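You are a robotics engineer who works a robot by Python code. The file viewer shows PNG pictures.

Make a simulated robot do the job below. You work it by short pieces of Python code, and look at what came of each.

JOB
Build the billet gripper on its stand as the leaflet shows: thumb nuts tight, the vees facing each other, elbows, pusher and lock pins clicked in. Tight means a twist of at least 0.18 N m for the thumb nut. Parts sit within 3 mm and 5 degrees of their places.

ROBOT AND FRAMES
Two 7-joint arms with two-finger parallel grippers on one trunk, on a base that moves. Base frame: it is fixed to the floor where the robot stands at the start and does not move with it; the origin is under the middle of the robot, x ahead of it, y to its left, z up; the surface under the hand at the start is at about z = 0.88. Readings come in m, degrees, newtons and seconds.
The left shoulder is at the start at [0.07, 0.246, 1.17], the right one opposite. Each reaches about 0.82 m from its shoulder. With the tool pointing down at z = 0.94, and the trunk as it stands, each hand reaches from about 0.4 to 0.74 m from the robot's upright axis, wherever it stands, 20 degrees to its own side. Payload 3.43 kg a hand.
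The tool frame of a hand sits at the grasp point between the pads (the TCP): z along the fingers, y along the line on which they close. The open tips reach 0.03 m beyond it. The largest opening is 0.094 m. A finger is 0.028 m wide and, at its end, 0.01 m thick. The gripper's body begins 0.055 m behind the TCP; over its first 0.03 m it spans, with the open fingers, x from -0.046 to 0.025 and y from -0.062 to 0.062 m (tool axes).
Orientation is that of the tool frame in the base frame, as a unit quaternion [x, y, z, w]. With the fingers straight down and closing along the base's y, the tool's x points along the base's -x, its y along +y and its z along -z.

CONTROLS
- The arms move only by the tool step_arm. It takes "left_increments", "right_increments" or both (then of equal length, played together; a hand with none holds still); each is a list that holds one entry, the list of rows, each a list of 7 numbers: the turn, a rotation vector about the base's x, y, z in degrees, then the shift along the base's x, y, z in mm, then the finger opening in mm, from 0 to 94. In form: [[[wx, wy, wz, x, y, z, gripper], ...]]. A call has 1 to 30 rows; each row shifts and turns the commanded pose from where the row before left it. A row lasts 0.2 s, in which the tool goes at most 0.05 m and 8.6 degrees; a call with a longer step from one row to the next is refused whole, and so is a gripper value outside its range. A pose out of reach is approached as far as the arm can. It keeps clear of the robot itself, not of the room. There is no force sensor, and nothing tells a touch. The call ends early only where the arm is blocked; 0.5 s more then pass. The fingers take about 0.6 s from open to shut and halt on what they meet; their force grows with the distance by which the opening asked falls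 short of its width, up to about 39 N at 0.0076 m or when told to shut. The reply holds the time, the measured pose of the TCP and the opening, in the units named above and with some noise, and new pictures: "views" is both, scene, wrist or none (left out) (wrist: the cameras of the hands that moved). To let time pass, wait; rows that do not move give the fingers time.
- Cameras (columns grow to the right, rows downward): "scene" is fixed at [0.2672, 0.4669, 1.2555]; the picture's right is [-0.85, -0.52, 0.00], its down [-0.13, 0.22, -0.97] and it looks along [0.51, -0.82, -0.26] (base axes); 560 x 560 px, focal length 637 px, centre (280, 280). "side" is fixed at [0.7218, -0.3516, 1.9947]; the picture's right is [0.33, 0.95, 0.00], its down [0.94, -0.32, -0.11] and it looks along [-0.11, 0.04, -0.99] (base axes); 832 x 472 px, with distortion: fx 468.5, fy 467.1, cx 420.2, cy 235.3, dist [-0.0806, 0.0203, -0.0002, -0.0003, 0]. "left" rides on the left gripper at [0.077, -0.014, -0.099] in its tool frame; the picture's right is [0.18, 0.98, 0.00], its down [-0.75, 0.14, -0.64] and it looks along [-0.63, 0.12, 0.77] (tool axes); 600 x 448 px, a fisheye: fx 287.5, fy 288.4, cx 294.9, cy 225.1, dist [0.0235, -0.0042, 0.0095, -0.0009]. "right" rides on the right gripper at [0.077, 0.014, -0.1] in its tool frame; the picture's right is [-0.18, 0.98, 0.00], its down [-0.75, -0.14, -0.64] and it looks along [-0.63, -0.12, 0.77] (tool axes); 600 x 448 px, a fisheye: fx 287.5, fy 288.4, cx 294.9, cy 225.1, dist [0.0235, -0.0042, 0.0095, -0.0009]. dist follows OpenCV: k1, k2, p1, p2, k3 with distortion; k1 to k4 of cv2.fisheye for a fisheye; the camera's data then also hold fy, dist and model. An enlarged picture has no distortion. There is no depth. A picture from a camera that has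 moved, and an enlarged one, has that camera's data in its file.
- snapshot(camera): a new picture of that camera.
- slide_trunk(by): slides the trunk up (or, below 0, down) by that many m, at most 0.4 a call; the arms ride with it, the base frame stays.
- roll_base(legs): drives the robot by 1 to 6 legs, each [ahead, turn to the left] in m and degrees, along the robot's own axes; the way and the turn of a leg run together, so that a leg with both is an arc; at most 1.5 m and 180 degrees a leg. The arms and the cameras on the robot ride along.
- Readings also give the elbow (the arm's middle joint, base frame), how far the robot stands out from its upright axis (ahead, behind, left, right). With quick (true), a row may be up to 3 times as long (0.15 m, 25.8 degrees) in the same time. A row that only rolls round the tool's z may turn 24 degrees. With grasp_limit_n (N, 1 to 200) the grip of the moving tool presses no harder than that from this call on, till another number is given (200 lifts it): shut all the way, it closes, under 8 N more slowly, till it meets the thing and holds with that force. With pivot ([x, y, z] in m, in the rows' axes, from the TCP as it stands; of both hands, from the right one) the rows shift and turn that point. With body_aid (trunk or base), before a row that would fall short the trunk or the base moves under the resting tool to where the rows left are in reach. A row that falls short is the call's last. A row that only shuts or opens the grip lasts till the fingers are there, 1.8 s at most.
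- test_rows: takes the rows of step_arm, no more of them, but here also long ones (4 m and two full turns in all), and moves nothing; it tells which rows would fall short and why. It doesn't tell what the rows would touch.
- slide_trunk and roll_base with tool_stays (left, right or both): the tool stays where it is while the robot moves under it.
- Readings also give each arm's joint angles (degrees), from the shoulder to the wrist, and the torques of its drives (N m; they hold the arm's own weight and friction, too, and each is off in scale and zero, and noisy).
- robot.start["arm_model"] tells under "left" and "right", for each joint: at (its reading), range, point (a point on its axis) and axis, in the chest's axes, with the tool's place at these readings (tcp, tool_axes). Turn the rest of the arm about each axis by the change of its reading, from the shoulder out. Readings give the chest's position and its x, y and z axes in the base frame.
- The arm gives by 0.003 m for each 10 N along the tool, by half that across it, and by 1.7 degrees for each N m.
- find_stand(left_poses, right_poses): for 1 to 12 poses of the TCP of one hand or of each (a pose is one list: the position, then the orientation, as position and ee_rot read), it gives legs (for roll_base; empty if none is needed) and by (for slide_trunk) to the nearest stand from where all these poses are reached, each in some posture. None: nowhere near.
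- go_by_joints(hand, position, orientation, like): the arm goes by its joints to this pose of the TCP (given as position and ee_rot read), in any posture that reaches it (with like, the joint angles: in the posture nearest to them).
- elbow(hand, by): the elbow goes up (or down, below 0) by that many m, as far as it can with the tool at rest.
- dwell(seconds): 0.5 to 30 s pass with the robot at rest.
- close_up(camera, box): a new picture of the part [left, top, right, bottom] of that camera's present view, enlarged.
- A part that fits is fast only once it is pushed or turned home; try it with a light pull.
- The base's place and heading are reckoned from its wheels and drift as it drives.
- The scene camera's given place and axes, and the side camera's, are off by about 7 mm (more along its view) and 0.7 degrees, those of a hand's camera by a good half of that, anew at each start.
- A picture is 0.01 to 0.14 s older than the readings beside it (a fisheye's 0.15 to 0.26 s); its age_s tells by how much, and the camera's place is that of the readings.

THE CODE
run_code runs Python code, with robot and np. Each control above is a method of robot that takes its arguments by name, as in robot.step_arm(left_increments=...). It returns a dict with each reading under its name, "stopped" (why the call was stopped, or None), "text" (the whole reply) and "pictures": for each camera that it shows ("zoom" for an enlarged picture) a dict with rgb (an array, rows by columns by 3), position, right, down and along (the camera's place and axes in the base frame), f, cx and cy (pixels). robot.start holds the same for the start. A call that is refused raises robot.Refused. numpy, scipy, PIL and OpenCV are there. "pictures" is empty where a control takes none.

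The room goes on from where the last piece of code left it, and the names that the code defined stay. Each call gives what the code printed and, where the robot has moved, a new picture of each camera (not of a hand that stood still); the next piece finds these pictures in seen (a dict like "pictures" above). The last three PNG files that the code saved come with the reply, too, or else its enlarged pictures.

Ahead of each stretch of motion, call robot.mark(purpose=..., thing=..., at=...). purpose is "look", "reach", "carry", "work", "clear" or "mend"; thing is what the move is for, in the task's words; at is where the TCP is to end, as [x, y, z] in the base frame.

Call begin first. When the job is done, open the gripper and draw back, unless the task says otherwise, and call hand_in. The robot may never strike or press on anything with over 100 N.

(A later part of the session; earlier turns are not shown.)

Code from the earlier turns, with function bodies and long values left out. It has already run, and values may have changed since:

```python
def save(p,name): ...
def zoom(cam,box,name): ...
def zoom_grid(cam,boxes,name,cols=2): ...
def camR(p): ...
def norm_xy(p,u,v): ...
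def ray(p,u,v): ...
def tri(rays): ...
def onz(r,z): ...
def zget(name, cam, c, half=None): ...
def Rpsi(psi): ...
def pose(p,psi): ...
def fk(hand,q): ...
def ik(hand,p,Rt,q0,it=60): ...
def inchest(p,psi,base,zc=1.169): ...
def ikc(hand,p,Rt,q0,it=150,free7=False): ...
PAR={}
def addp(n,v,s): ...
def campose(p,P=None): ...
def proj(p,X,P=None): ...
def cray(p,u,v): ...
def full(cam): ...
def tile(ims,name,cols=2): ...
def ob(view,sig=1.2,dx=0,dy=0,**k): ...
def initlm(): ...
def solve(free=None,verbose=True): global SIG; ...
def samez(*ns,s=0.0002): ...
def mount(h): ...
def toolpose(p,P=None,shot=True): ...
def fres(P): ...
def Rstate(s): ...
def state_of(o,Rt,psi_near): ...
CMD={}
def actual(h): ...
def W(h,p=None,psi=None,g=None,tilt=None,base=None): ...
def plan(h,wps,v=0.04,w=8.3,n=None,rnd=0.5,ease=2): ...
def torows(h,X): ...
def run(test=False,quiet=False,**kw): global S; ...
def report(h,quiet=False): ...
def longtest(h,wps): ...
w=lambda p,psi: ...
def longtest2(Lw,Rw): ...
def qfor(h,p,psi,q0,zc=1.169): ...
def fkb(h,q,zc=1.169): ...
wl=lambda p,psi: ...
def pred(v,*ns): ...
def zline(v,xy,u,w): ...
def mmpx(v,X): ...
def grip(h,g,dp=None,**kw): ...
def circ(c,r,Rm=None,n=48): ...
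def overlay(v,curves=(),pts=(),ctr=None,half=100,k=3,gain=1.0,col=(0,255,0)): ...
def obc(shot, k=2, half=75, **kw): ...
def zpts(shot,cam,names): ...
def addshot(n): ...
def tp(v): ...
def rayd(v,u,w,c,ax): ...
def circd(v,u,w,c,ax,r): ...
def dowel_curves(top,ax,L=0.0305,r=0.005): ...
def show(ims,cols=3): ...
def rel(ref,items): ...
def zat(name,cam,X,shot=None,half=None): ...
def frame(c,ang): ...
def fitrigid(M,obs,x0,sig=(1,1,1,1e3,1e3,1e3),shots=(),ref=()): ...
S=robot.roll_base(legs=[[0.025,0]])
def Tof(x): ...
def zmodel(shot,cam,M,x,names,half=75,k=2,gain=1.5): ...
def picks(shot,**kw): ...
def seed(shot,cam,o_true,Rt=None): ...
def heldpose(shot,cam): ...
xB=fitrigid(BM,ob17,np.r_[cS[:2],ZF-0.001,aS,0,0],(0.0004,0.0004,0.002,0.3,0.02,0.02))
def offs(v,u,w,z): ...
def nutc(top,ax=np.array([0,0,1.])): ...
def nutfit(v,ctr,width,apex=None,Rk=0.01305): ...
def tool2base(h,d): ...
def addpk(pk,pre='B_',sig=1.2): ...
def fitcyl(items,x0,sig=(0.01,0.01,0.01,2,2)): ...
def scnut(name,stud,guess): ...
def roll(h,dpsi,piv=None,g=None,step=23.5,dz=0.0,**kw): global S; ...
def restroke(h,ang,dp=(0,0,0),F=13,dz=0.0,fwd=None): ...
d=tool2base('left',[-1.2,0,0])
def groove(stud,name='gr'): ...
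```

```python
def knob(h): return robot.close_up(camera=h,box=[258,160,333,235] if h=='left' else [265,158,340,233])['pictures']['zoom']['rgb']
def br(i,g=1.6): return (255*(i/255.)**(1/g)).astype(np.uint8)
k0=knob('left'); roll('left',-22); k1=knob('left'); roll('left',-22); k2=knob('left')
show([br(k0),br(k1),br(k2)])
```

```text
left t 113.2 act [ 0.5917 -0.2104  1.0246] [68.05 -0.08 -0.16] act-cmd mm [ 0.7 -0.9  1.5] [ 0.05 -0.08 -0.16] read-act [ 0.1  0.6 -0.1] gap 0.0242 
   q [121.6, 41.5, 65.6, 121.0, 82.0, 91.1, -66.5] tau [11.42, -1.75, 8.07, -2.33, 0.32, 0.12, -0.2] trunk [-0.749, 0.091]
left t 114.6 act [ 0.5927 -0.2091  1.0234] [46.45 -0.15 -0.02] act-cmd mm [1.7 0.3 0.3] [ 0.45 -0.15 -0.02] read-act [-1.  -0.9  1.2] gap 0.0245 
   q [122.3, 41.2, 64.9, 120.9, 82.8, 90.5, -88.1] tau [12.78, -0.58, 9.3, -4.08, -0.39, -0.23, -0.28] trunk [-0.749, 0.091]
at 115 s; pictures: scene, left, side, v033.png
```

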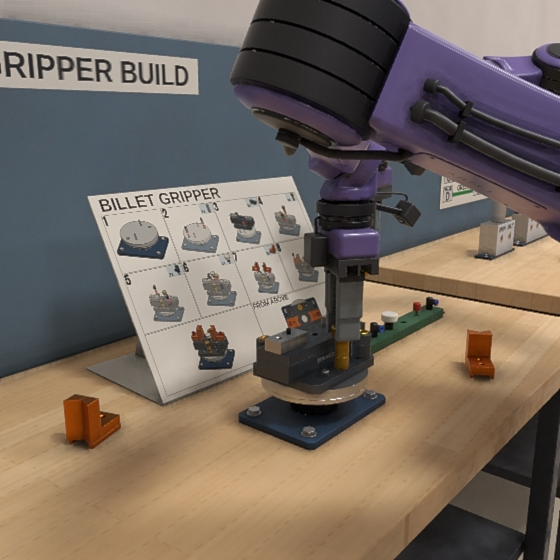

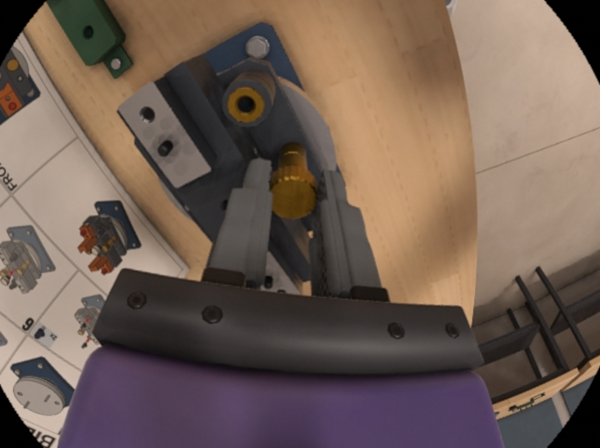

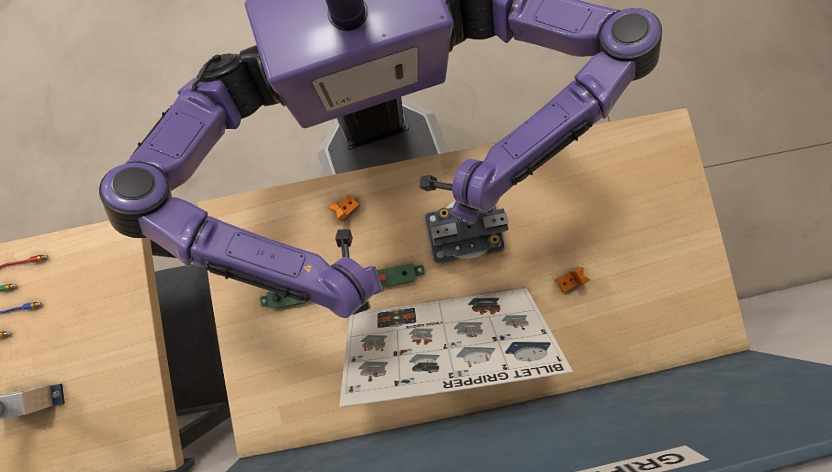

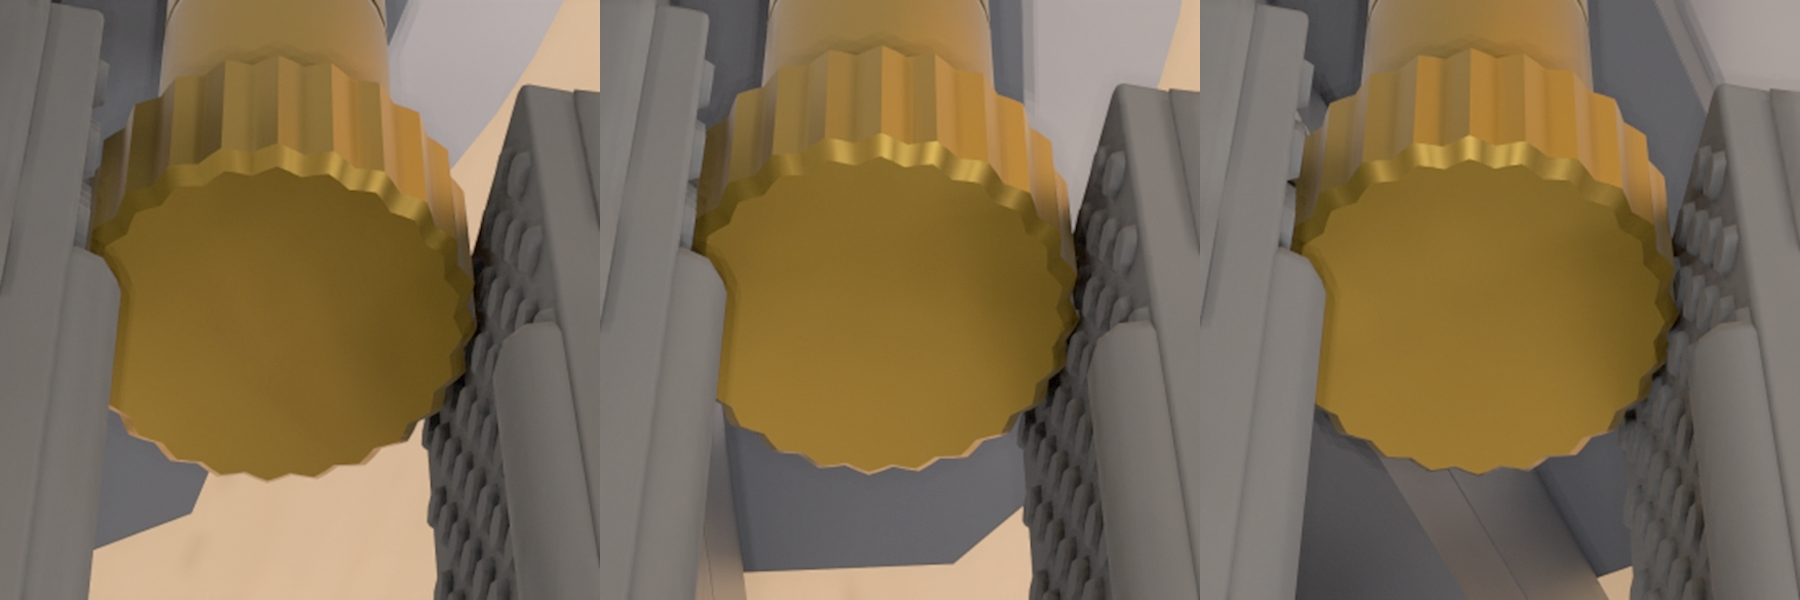

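```python
roll('left',-22,grasp_limit_n=22); k3=knob('left')
print('groove',groove(PAR['studN']))
show([br(k2),br(k3)])
```

```text
left t 115.6 act [ 0.5918 -0.2099  1.0243] [24.57 -0.16  0.11] act-cmd mm [ 0.8 -0.5  1.2] [ 0.57 -0.16  0.11] read-act [-0.1  0.   0.3] gap 0.0241 
   q [123.0, 40.9, 64.2, 120.8, 83.5, 90.0, -109.9] tau [13.12, -0.82, 9.05, -3.97, -0.36, -0.36, -0.47] trunk [-0.749, 0.091]
groove 0.96725
at 116 s; pictures: scene, left, side, v034.png
```

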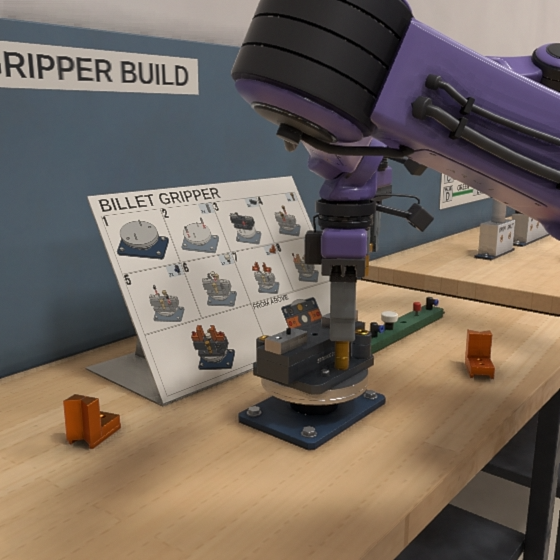

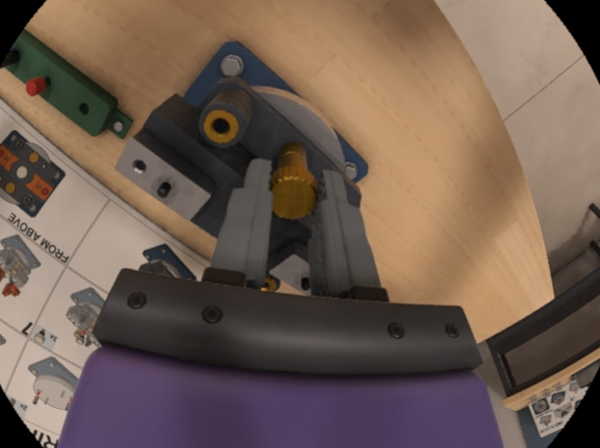

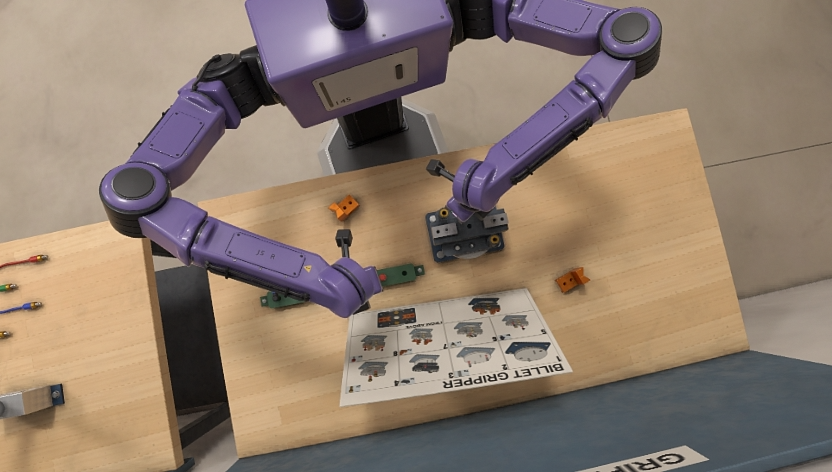

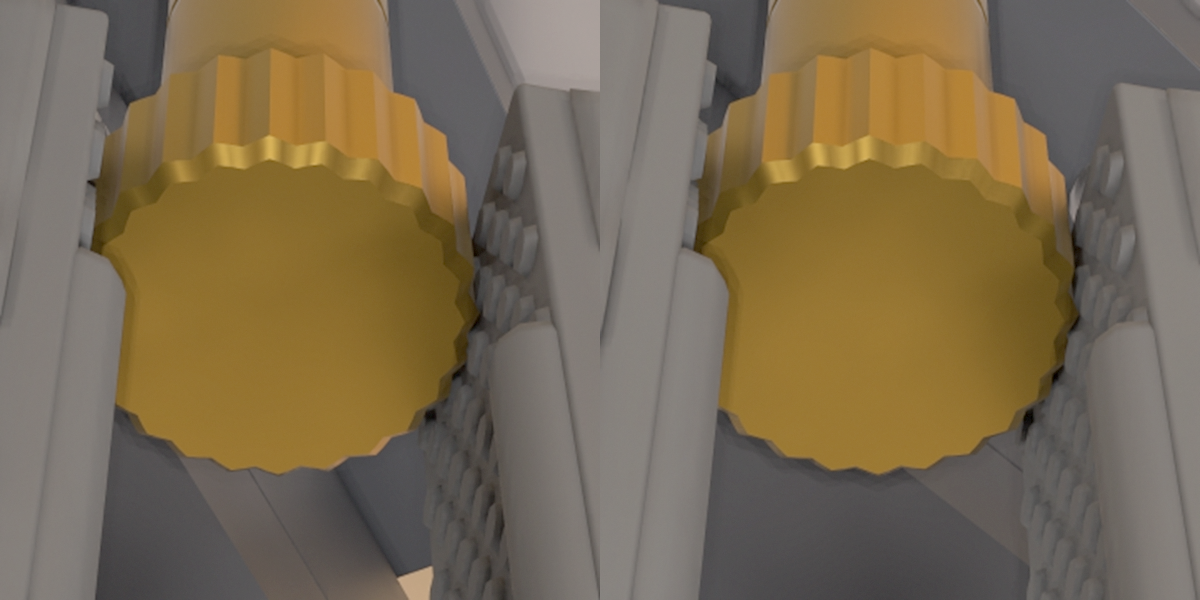

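```python
pl=CMD['left'][:3].copy()
robot.mark(purpose='clear',thing='first thumb nut',at=[0.71,0.02,1.085])
run(left=np.array([W('left',g=40)]),quiet=True)
XL=plan('left',[W('left',pl+[0,0,0.055],30,tilt=[0,0]),W('left',[0.71,0.02,1.085],172,50,[0,0])],v=0.04,rnd=0.4)
hF=np.r_[PAR['studF'][:2]+[-0.0005,0],1.040]
XR=plan('right',[W('right',[0.68,-0.36,1.09],372),W('right',[hF[0]+0.002,hF[1],1.09],384),W('right',hF,384)],v=0.03,rnd=0.4)
XR=np.vstack([[CMD['right']]*(len(XL)+1-len(XR)),XR]); print(len(XL),len(XR))
run(test=True,left=XL,right=XR)
```

```text
21 22
22 rows every row is in reach
at 117 s; pictures: scene, left, side
```

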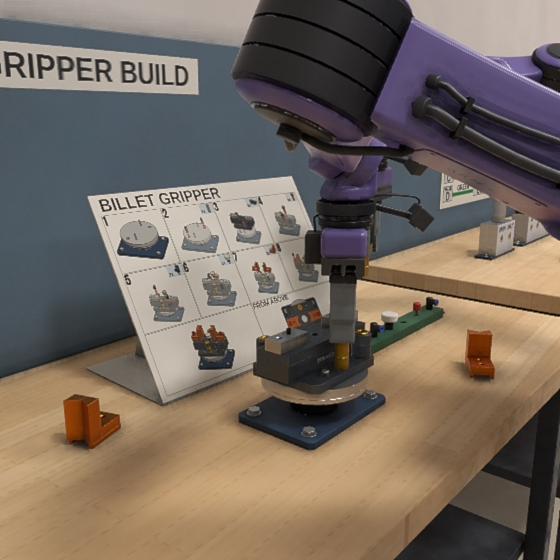

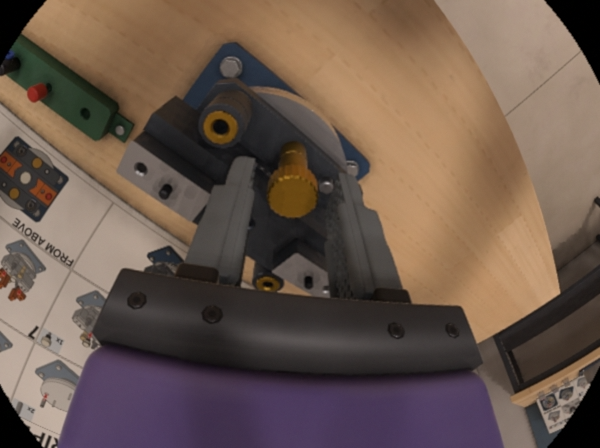

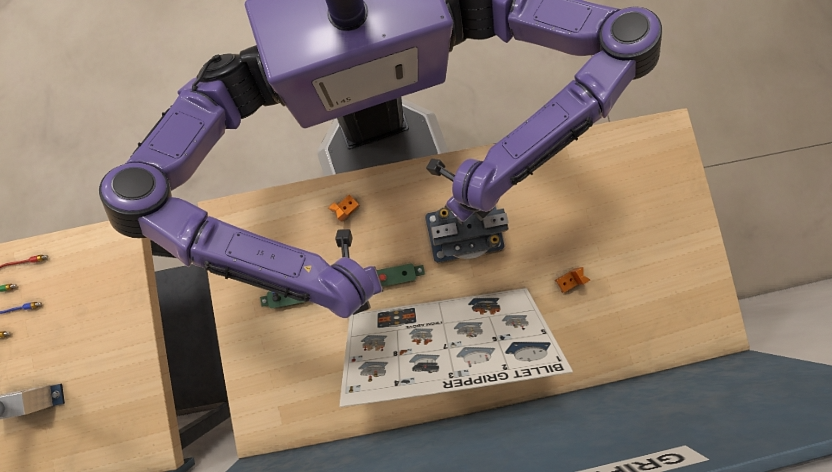

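```python
robot.mark(purpose='carry',thing='second thumb nut',at=[float(hF[0]),float(hF[1]),1.025])
run(left=XL,right=XR)
seed('R27','right',CMD['right'][:3]+[0.0005,0,0]); seed('L27','left',CMD['left'][:3]+[-0.0005,0,0])
c=PAR['studF']+[0,0,0.02]
zat('r27','right',c+[0,0,0.025],'R27'); zat('l27','left',c,'L27'); zat('sc27','scene',c+[0,0,0.015])
show([overlay(v,k=1.4,gain=1.4) for v in ('r27','l27','sc27')],3)
def zB(shot,cam,names,**k): return zmodel(shot,cam,{},xB,names,**k)
show(zB('L27','left',['boltFL','boltNL','studF','B_portF','B_chL','B_bdhF_top'])+zB('R27','right',['B_bctr','B_chR','B_chL','B_portN','B_portF','B_bdhF_top'],half=100,k=1.5),6)
```

```text
left t 122.0 act [0.7113 0.0176 1.0857] [171.82  -0.24   0.14] act-cmd mm [ 1.3 -2.4  0.7] [-0.18 -0.24  0.14] read-act [-1.8  1.8 -0.3] gap 0.0504 
   q [130.1, 58.2, 55.2, 93.1, 74.9, 109.1, -14.3] tau [12.97, -5.85, 9.1, -3.46, -0.1, 0.0, -0.11] trunk [-0.749, 0.091]
right t 122.0 act [ 0.6726 -0.2205  1.0394] [383.9   -0.2    0.11] act-cmd mm [ 0.2 -0.  -0.6] [-0.1  -0.2   0.11] read-act [-0.6  0.8  1.1] gap 0.024 
   q [115.3, -5.5, 68.4, 69.8, 94.4, 94.0, -165.6] tau [23.86, 2.45, 5.0, -4.26, 0.01, -0.03, 0.03] trunk [-0.749, 0.091]
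at 122 s; pictures: scene, right, left, side, v036.png
```

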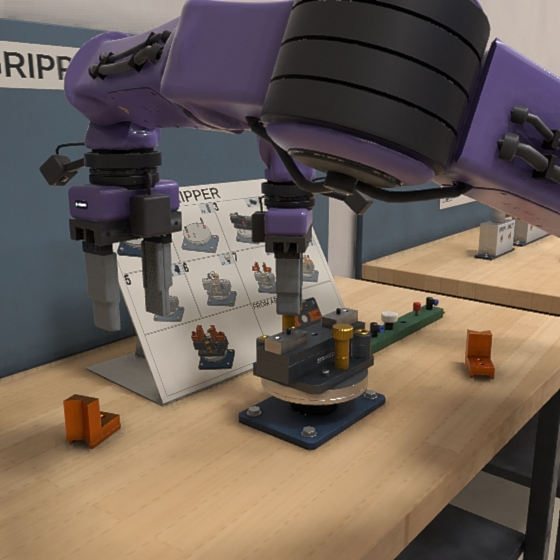

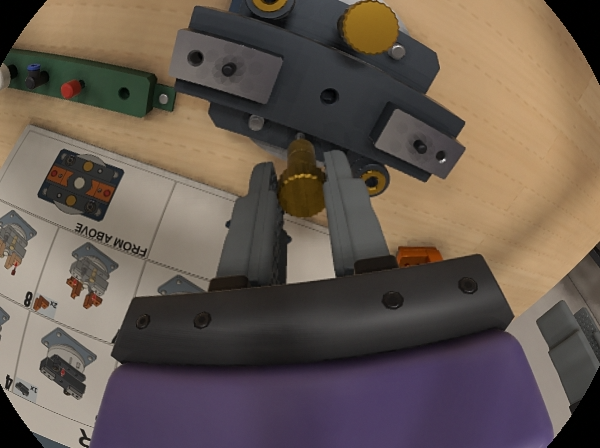

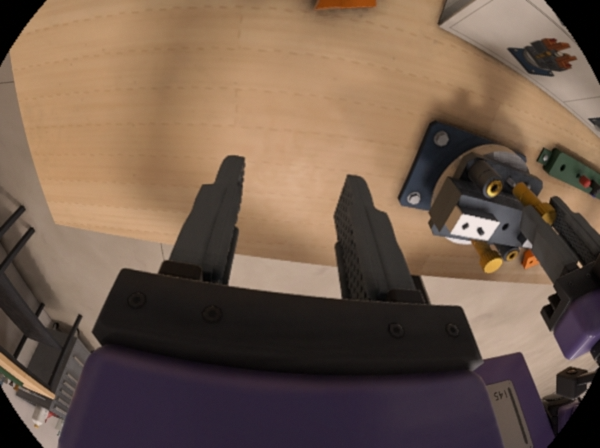

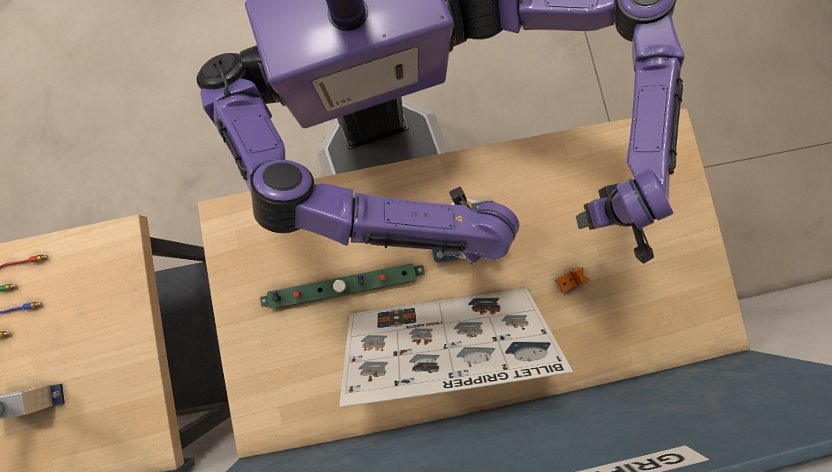

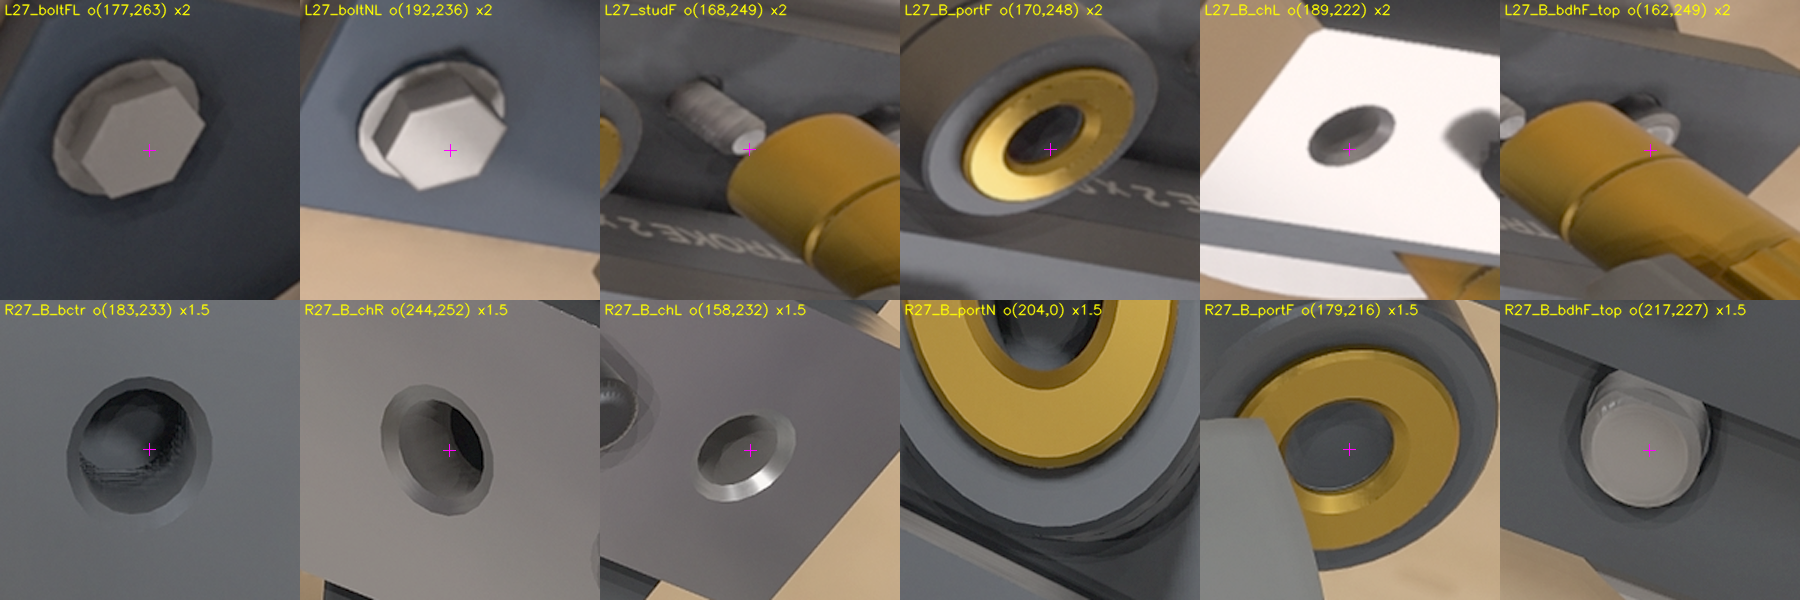

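```python
addpk(picks('L27',boltFL=(143,141),boltNL=(145,143),studF=(149,141),B_portF=(150,135),B_chL=(152,136)))
addpk(picks('R27',B_bctr=(140,153),B_chR=(137,150),B_chL=(147,158),B_portF=(143,157),B_bdhF_top=(140,156)))
solve(free=['L27','R27'],verbose=False)
o,R=tp('r27'); print('true-cmd',((o-CMD['right'][:3])*1000).round(1))
top=o+R@[-0.001,-0.0003,0.016]; print(top-[0,0,0.0527]-PAR['studF'])
show([overlay(v,nutc(top,-R[:,2])+[circ(PAR['studF'],0.002)],k=1.4,gain=1.4) for v in ('r27','l27')],3)
show([overlay('sc27',nutc(top,-R[:,2]),ctr=PAR['studF']+[0,0,0.04],half=140,k=3,gain=1.4)])
```

```text
r27 tool [ 0.6728 -0.2197  1.0389] [383.95  -0.24   0.16] vs camera reading mm [ 0.2  0.8 -0.5]
true-cmd [ 0.4  0.8 -1.1]
[0.0009 0.0008 0.0072]
at 122 s; pictures: v037.png, v038.png
```

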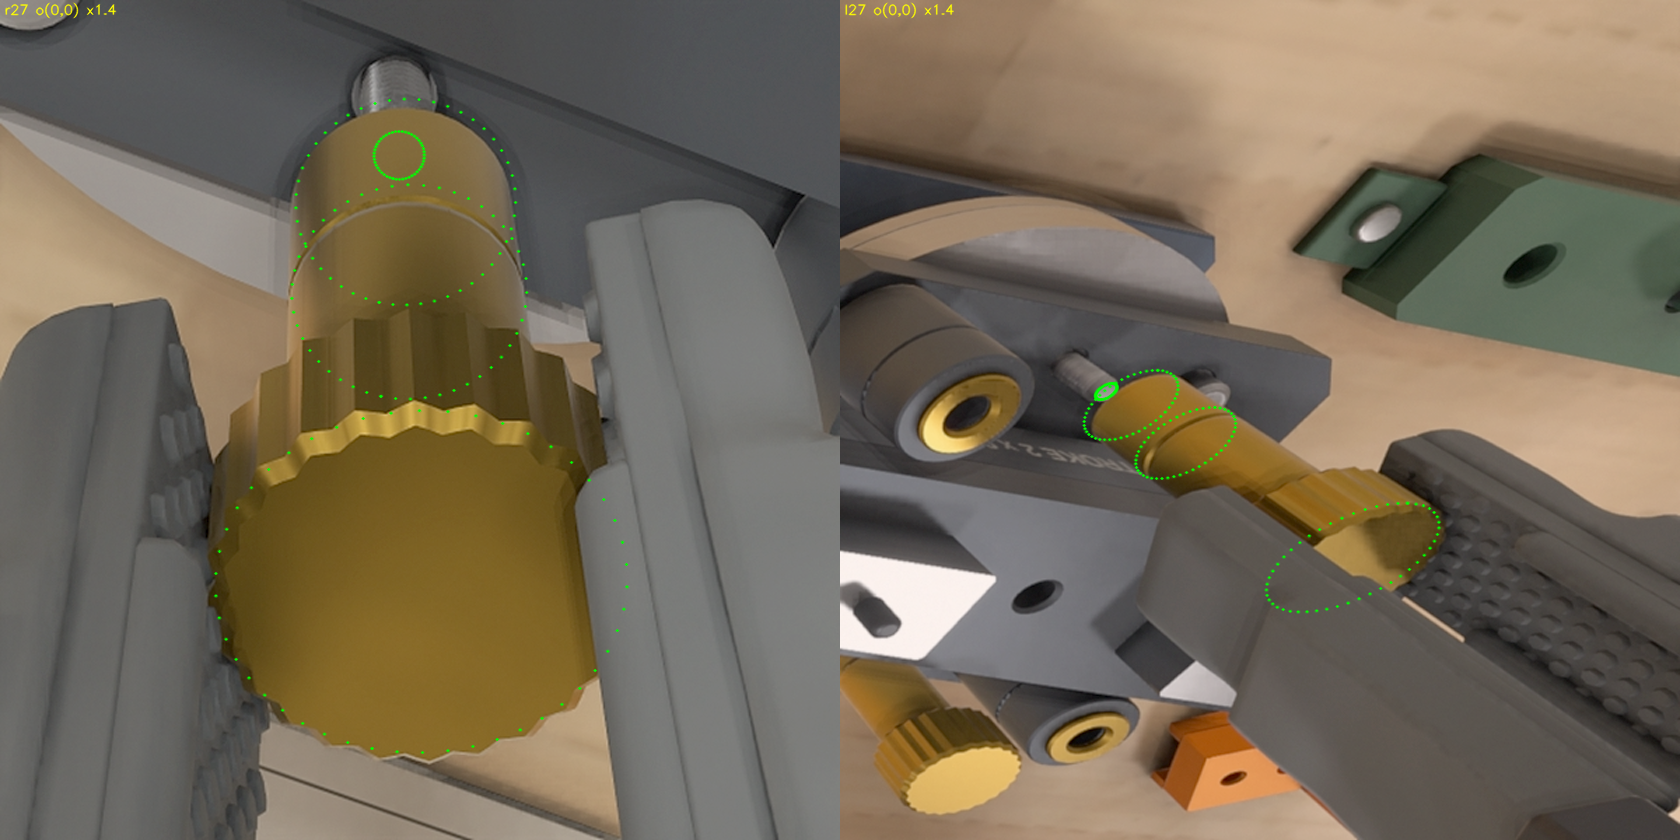

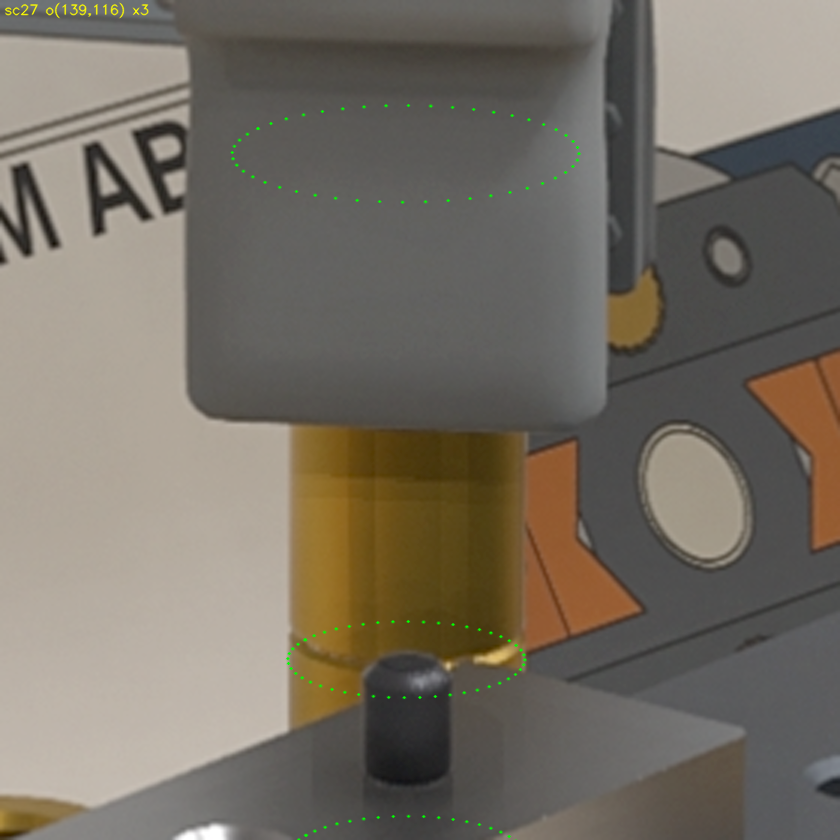

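```python
p0=CMD['right'][:3]+[-0.0009,-0.0005,0]
run(right=plan('right',[W('right',p0+[0,0,-0.004]),W('right',p0+[0,0,-0.018])],v=0.004))
def lnut(name,guess):
    zat(name,'left',PAR['studF']+[0,0,0.0],'L27'); cur=[circ(np.r_[PAR['studF'][:2],guess],0.0085),circ(np.r_[PAR['studF'][:2],guess+0.016],0.0085)]
    return overlay(name,cur,ctr=PAR['studF'],half=100,k=3,gain=1.4)
show([lnut('l28',0.9553)])
```

```text
right t 123.4 act [ 0.6722 -0.2215  1.024 ] [383.92  -0.08   0.09] act-cmd mm [ 0.8 -0.5  2. ] [-0.08 -0.08  0.09] read-act [0.9 0.6 0.1] gap 0.024 
   q [113.7, -5.1, 68.0, 71.0, 93.8, 91.9, -164.0] tau [23.42, 2.15, 4.01, -2.85, -0.12, 0.14, 0.1] trunk [-0.749, 0.091]
at 123 s; pictures: scene, right, side, v039.png
```

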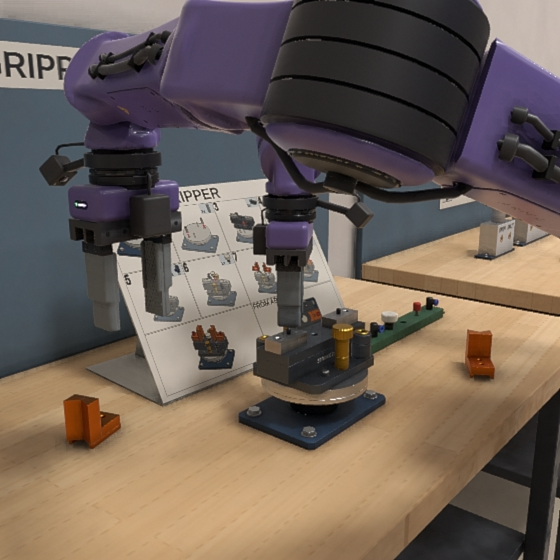

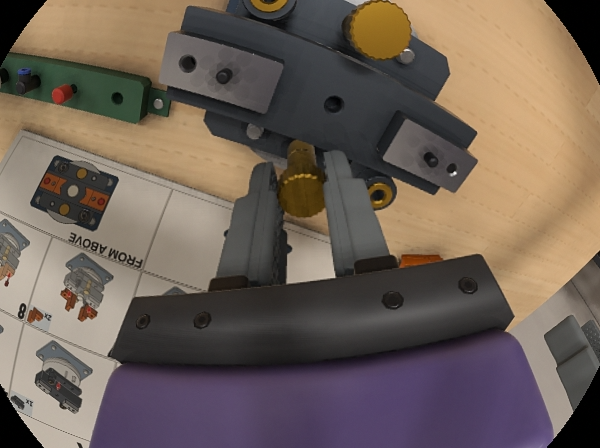

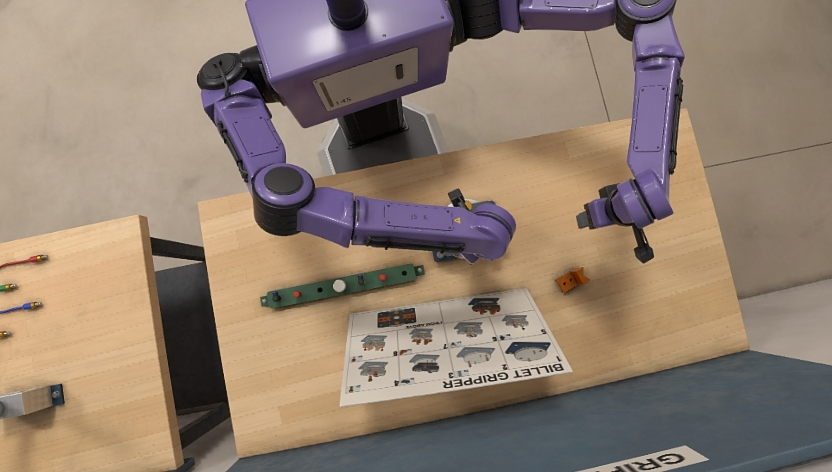

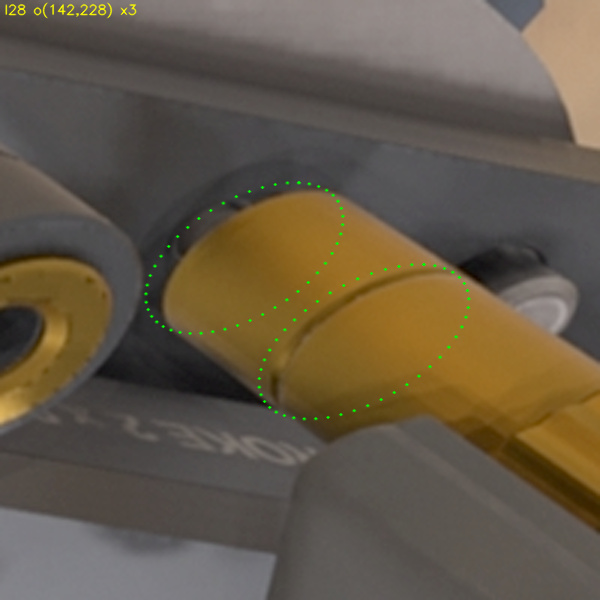

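```python
robot.mark(purpose='work',thing='thumb nut on the far stud',at=list(map(float,CMD['right'][:3])))
piv=tool2base('right',[-1.0,0,0]); piv[2]=0
try: roll('right',-324,piv=piv,dz=-0.0008)
except robot.Refused as e:
    print('refused',e); roll('right',-324,piv=piv)
show([overlay('l28',[circ(np.r_[PAR['studF'][:2],0.9713],0.0085)],ctr=PAR['studF'],half=100,k=3,gain=1.4),lnut('l29',0.9553)])
```

```text
right t 127.0 act [ 0.6732 -0.2218  1.0235] [60.03 -0.07 -0.05] act-cmd mm [ 1.3 -0.4  2.3] [ 0.03 -0.07 -0.05] read-act [-1.   0.5 -1.4] gap 0.0236 
   q [123.2, -10.2, 55.4, 70.9, 113.7, 82.6, 157.2] tau [18.94, 2.08, 2.5, -2.7, 0.21, 0.4, 0.1] trunk [-0.749, 0.091]
at 127 s; pictures: scene, right, side, v040.png
```

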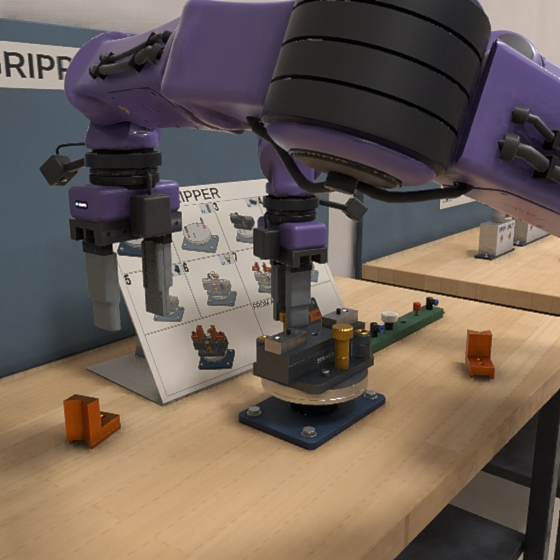

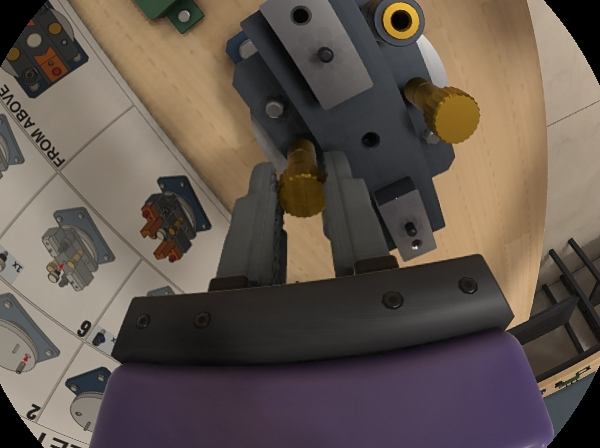

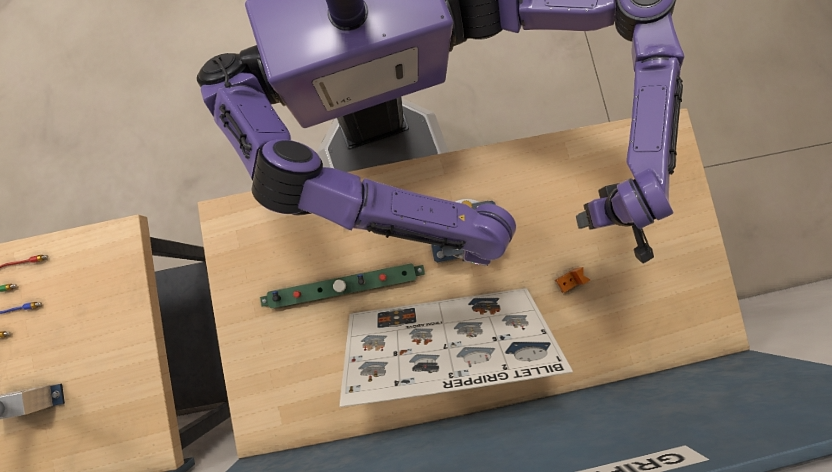

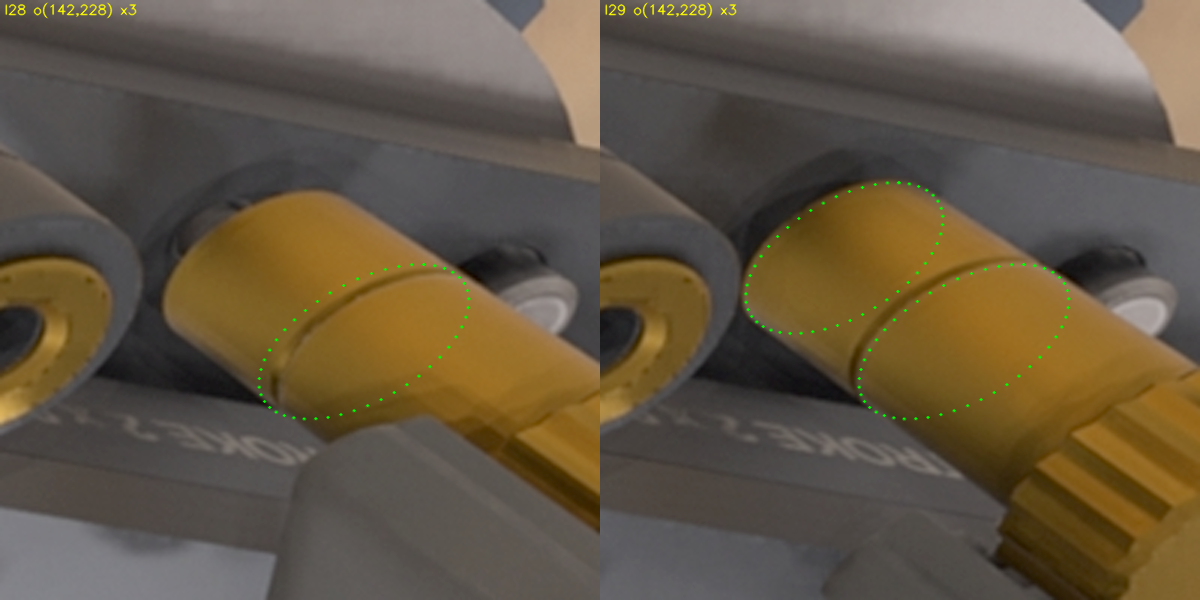

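```python
d=tool2base('right',[-1.0,0,0]); d[2]=0.0008
ims=[]
for k in range(3):
    restroke('right',324,dp=d if k==0 else (0,0,0),F=16)
    ims.append(lnut('l3%d'%k,0.9512))
    if S['right_joint torques'][6]>0.25: break
show(ims)
```

```text
right t 131.5 act [ 0.6746 -0.222   1.0208] [384.15   0.15  -0.04] act-cmd mm [ 2.2 -1.4 -1.2] [ 0.15  0.15 -0.04] read-act [-1.5 -0.3 -0.2] gap 0.0359 
   q [113.4, -5.1, 67.9, 70.8, 93.5, 91.7, -164.2] tau [23.15, 2.01, 4.65, -3.56, 0.09, 0.12, 0.02] trunk [-0.749, 0.091]
right t 132.6 act [ 0.6728 -0.2204  1.0208] [384.21   0.14   0.08] act-cmd mm [ 0.4  0.2 -1.2] [0.21 0.14 0.08] read-act [ 0.8 -0.4 -1.1] gap 0.0246 
   q [113.4, -5.2, 67.9, 70.7, 93.5, 91.8, -164.3] tau [25.41, 3.23, 4.59, -4.75, -0.25, -0.01, -0.02] trunk [-0.749, 0.091]
right t 136.7 act [ 0.6731 -0.2214  1.0185] [60.21 -0.12  0.08] act-cmd mm [ 0.7 -0.8 -3.5] [ 0.21 -0.12  0.08] read-act [ 0.5 -0.   2. ] gap 0.0245 
   q [122.9, -10.5, 55.4, 70.6, 113.7, 82.4, 157.2] tau [26.11, 4.32, 4.27, -6.31, -0.09, -0.14, -0.02] trunk [-0.749, 0.091]
right t 141.5 act [ 0.6737 -0.2196  1.0195] [384.17   0.19   0.09] act-cmd mm [ 1.3  1.  -2.5] [0.17 0.19 0.09] read-act [-0.6 -1.7  1.1] gap 0.0357 
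   q [113.5, -5.4, 67.7, 70.5, 94.0, 91.4, -164.2] tau [23.36, 2.42, 4.63, -3.73, 0.03, 0.12, -0.03] trunk [-0.749, 0.091]
right t 142.4 act [ 0.6739 -0.2201  1.0209] [384.16   0.08   0.05] act-cmd mm [ 1.5  0.5 -1.1] [0.16 0.08 0.05] read-act [-0.7 -1.5 -0.3] gap 0.025 
   q [113.5, -5.5, 67.6, 70.4, 94.0, 91.5, -164.3] tau [22.83, 1.44, 5.38, -3.43, 0.25, -0.34, 0.06] trunk [-0.749, 0.091]
right t 146.0 act [ 0.6734 -0.2213  1.0204] [59.97  0.18 -0.08] act-cmd mm [ 1.  -0.7 -1.6] [-0.03  0.18 -0.08] read-act [-0.2  1.1  0.2] gap 0.025 
   q [122.6, -10.2, 55.8, 70.7, 113.1, 82.4, 157.7] tau [21.33, 2.35, 3.02, -3.61, 0.33, 0.52, 0.06] trunk [-0.749, 0.091]
right t 150.3 act [ 0.6726 -0.2203  1.0198] [384.13   0.23   0.09] act-cmd mm [ 0.2  0.3 -2.2] [0.13 0.23 0.09] read-act [-0.8 -1.3  0.4] gap 0.036 
   q [113.8, -5.3, 67.3, 70.9, 94.6, 90.9, -164.0] tau [24.47, 2.89, 4.76, -3.35, 0.01, -0.14, -0.01] trunk [-0.749, 0.091]
right t 151.2 act [ 0.6729 -0.2204  1.0198] [384.13   0.17   0.07] act-cmd mm [ 0.5  0.2 -2.2] [0.13 0.17 0.07] read-act [-0.7 -1.3  0.4] gap 0.0249 
   q [113.7, -5.4, 67.3, 70.7, 94.5, 91.0, -164.1] tau [23.55, 2.9, 4.59, -3.3, 0.03, -0.18, 0.05] trunk [-0.749, 0.091]
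right t 154.8 act [ 0.6725 -0.2209  1.0191] [60.19  0.07  0.01] act-cmd mm [ 0.1 -0.4 -2.9] [0.19 0.07 0.01] read-act [ 1.5 -0.1  1.7] gap 0.0251 
   q [121.9, -9.8, 56.6, 70.7, 111.7, 83.1, 157.6] tau [23.47, 3.17, 3.7, -4.77, 0.04, -0.17, 0.06] trunk [-0.749, 0.091]
at 155 s; pictures: scene, right, side, v041.png
```

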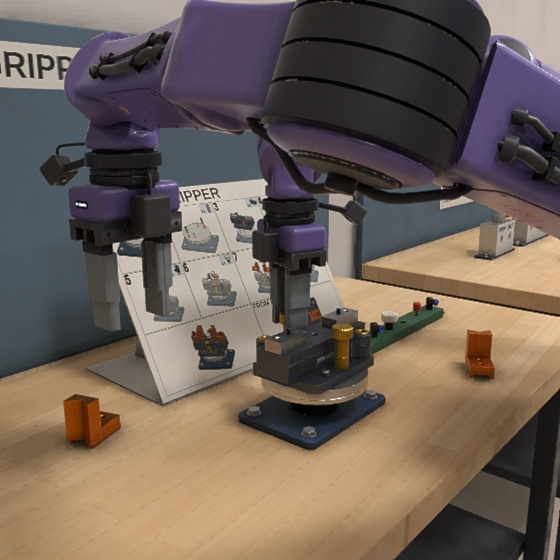

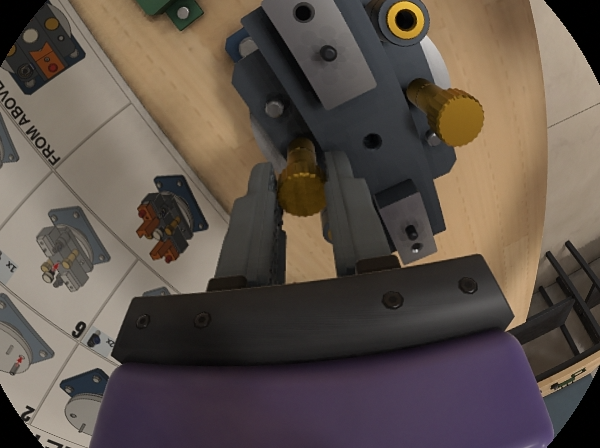

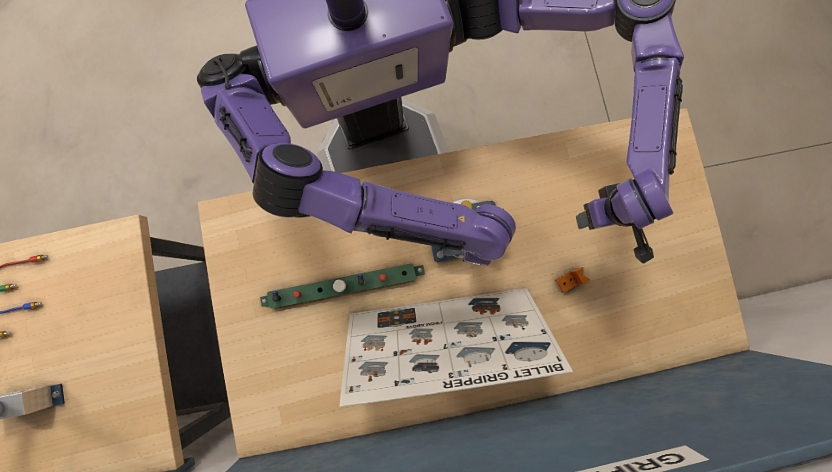

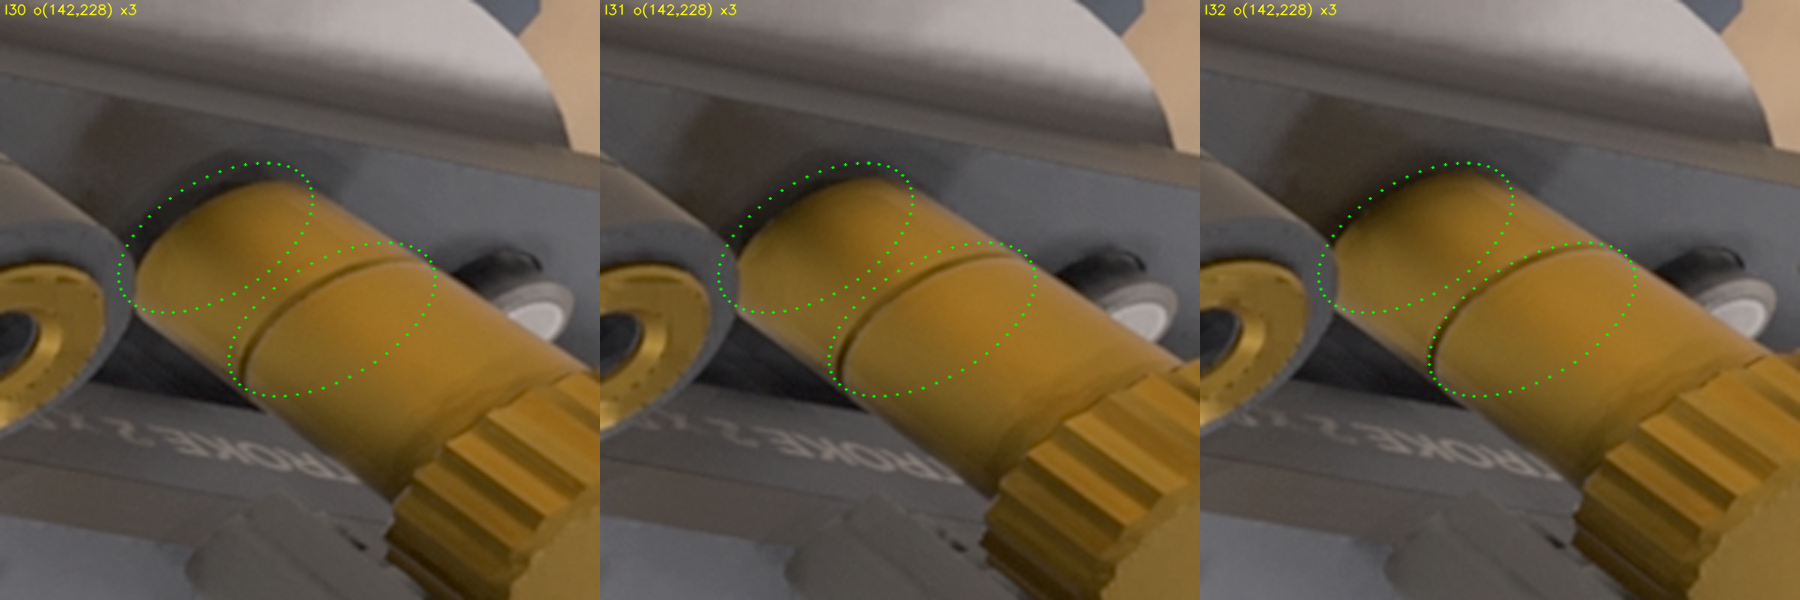

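```python
restroke('right',324,F=20,fwd=165)
k0=knob('right')
for k in range(6):
    if S['right_joint torques'][6]>0.30 or CMD['right'][3]<85: break
    roll('right',-23)
show([br(k0),br(knob('right')),lnut('l33',0.9512)])
```

```text
right t 158.9 act [ 0.6744 -0.2216  1.019 ] [384.13   0.08   0.04] act-cmd mm [ 2. -1. -3.] [0.13 0.08 0.04] read-act [0.5 0.  1.2] gap 0.036 
   q [113.3, -5.1, 67.9, 70.7, 93.6, 91.5, -164.3] tau [23.38, 2.07, 4.64, -3.67, 0.08, 0.14, 0.01] trunk [-0.749, 0.091]
right t 159.6 act [ 0.6729 -0.2199  1.0188] [384.21   0.17   0.13] act-cmd mm [ 0.5  0.6 -3.2] [0.21 0.17 0.13] read-act [-0.3 -2.3  1.4] gap 0.0247 
   q [113.3, -5.2, 67.9, 70.8, 93.6, 91.6, -164.3] tau [24.72, 2.32, 4.71, -3.74, -0.12, 0.07, 0.03] trunk [-0.749, 0.091]
right t 162.6 act [ 0.6743 -0.2207  1.0188] [219.35   0.14  -0.05] act-cmd mm [ 1.9 -0.1 -3.2] [ 0.35  0.14 -0.05] read-act [-0.8  0.5  1.5] gap 0.0242 
   q [116.1, -6.4, 64.4, 70.9, 99.0, 88.6, 0.6] tau [25.92, 3.32, 5.31, -4.01, 0.18, 0.36, 0.19] trunk [-0.749, 0.091]
right t 163.6 act [ 0.6739 -0.2214  1.0188] [196.6   -0.1   -0.14] act-cmd mm [ 1.5 -0.8 -3.2] [ 0.6  -0.1  -0.14] read-act [-0.6  0.9  1.6] gap 0.0242 
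   q [116.4, -6.7, 64.0, 70.9, 99.5, 88.4, 23.4] tau [26.44, 2.76, 5.88, -4.58, 0.42, 0.17, 0.31] trunk [-0.749, 0.091]
at 164 s; pictures: scene, right, side, v042.png
```

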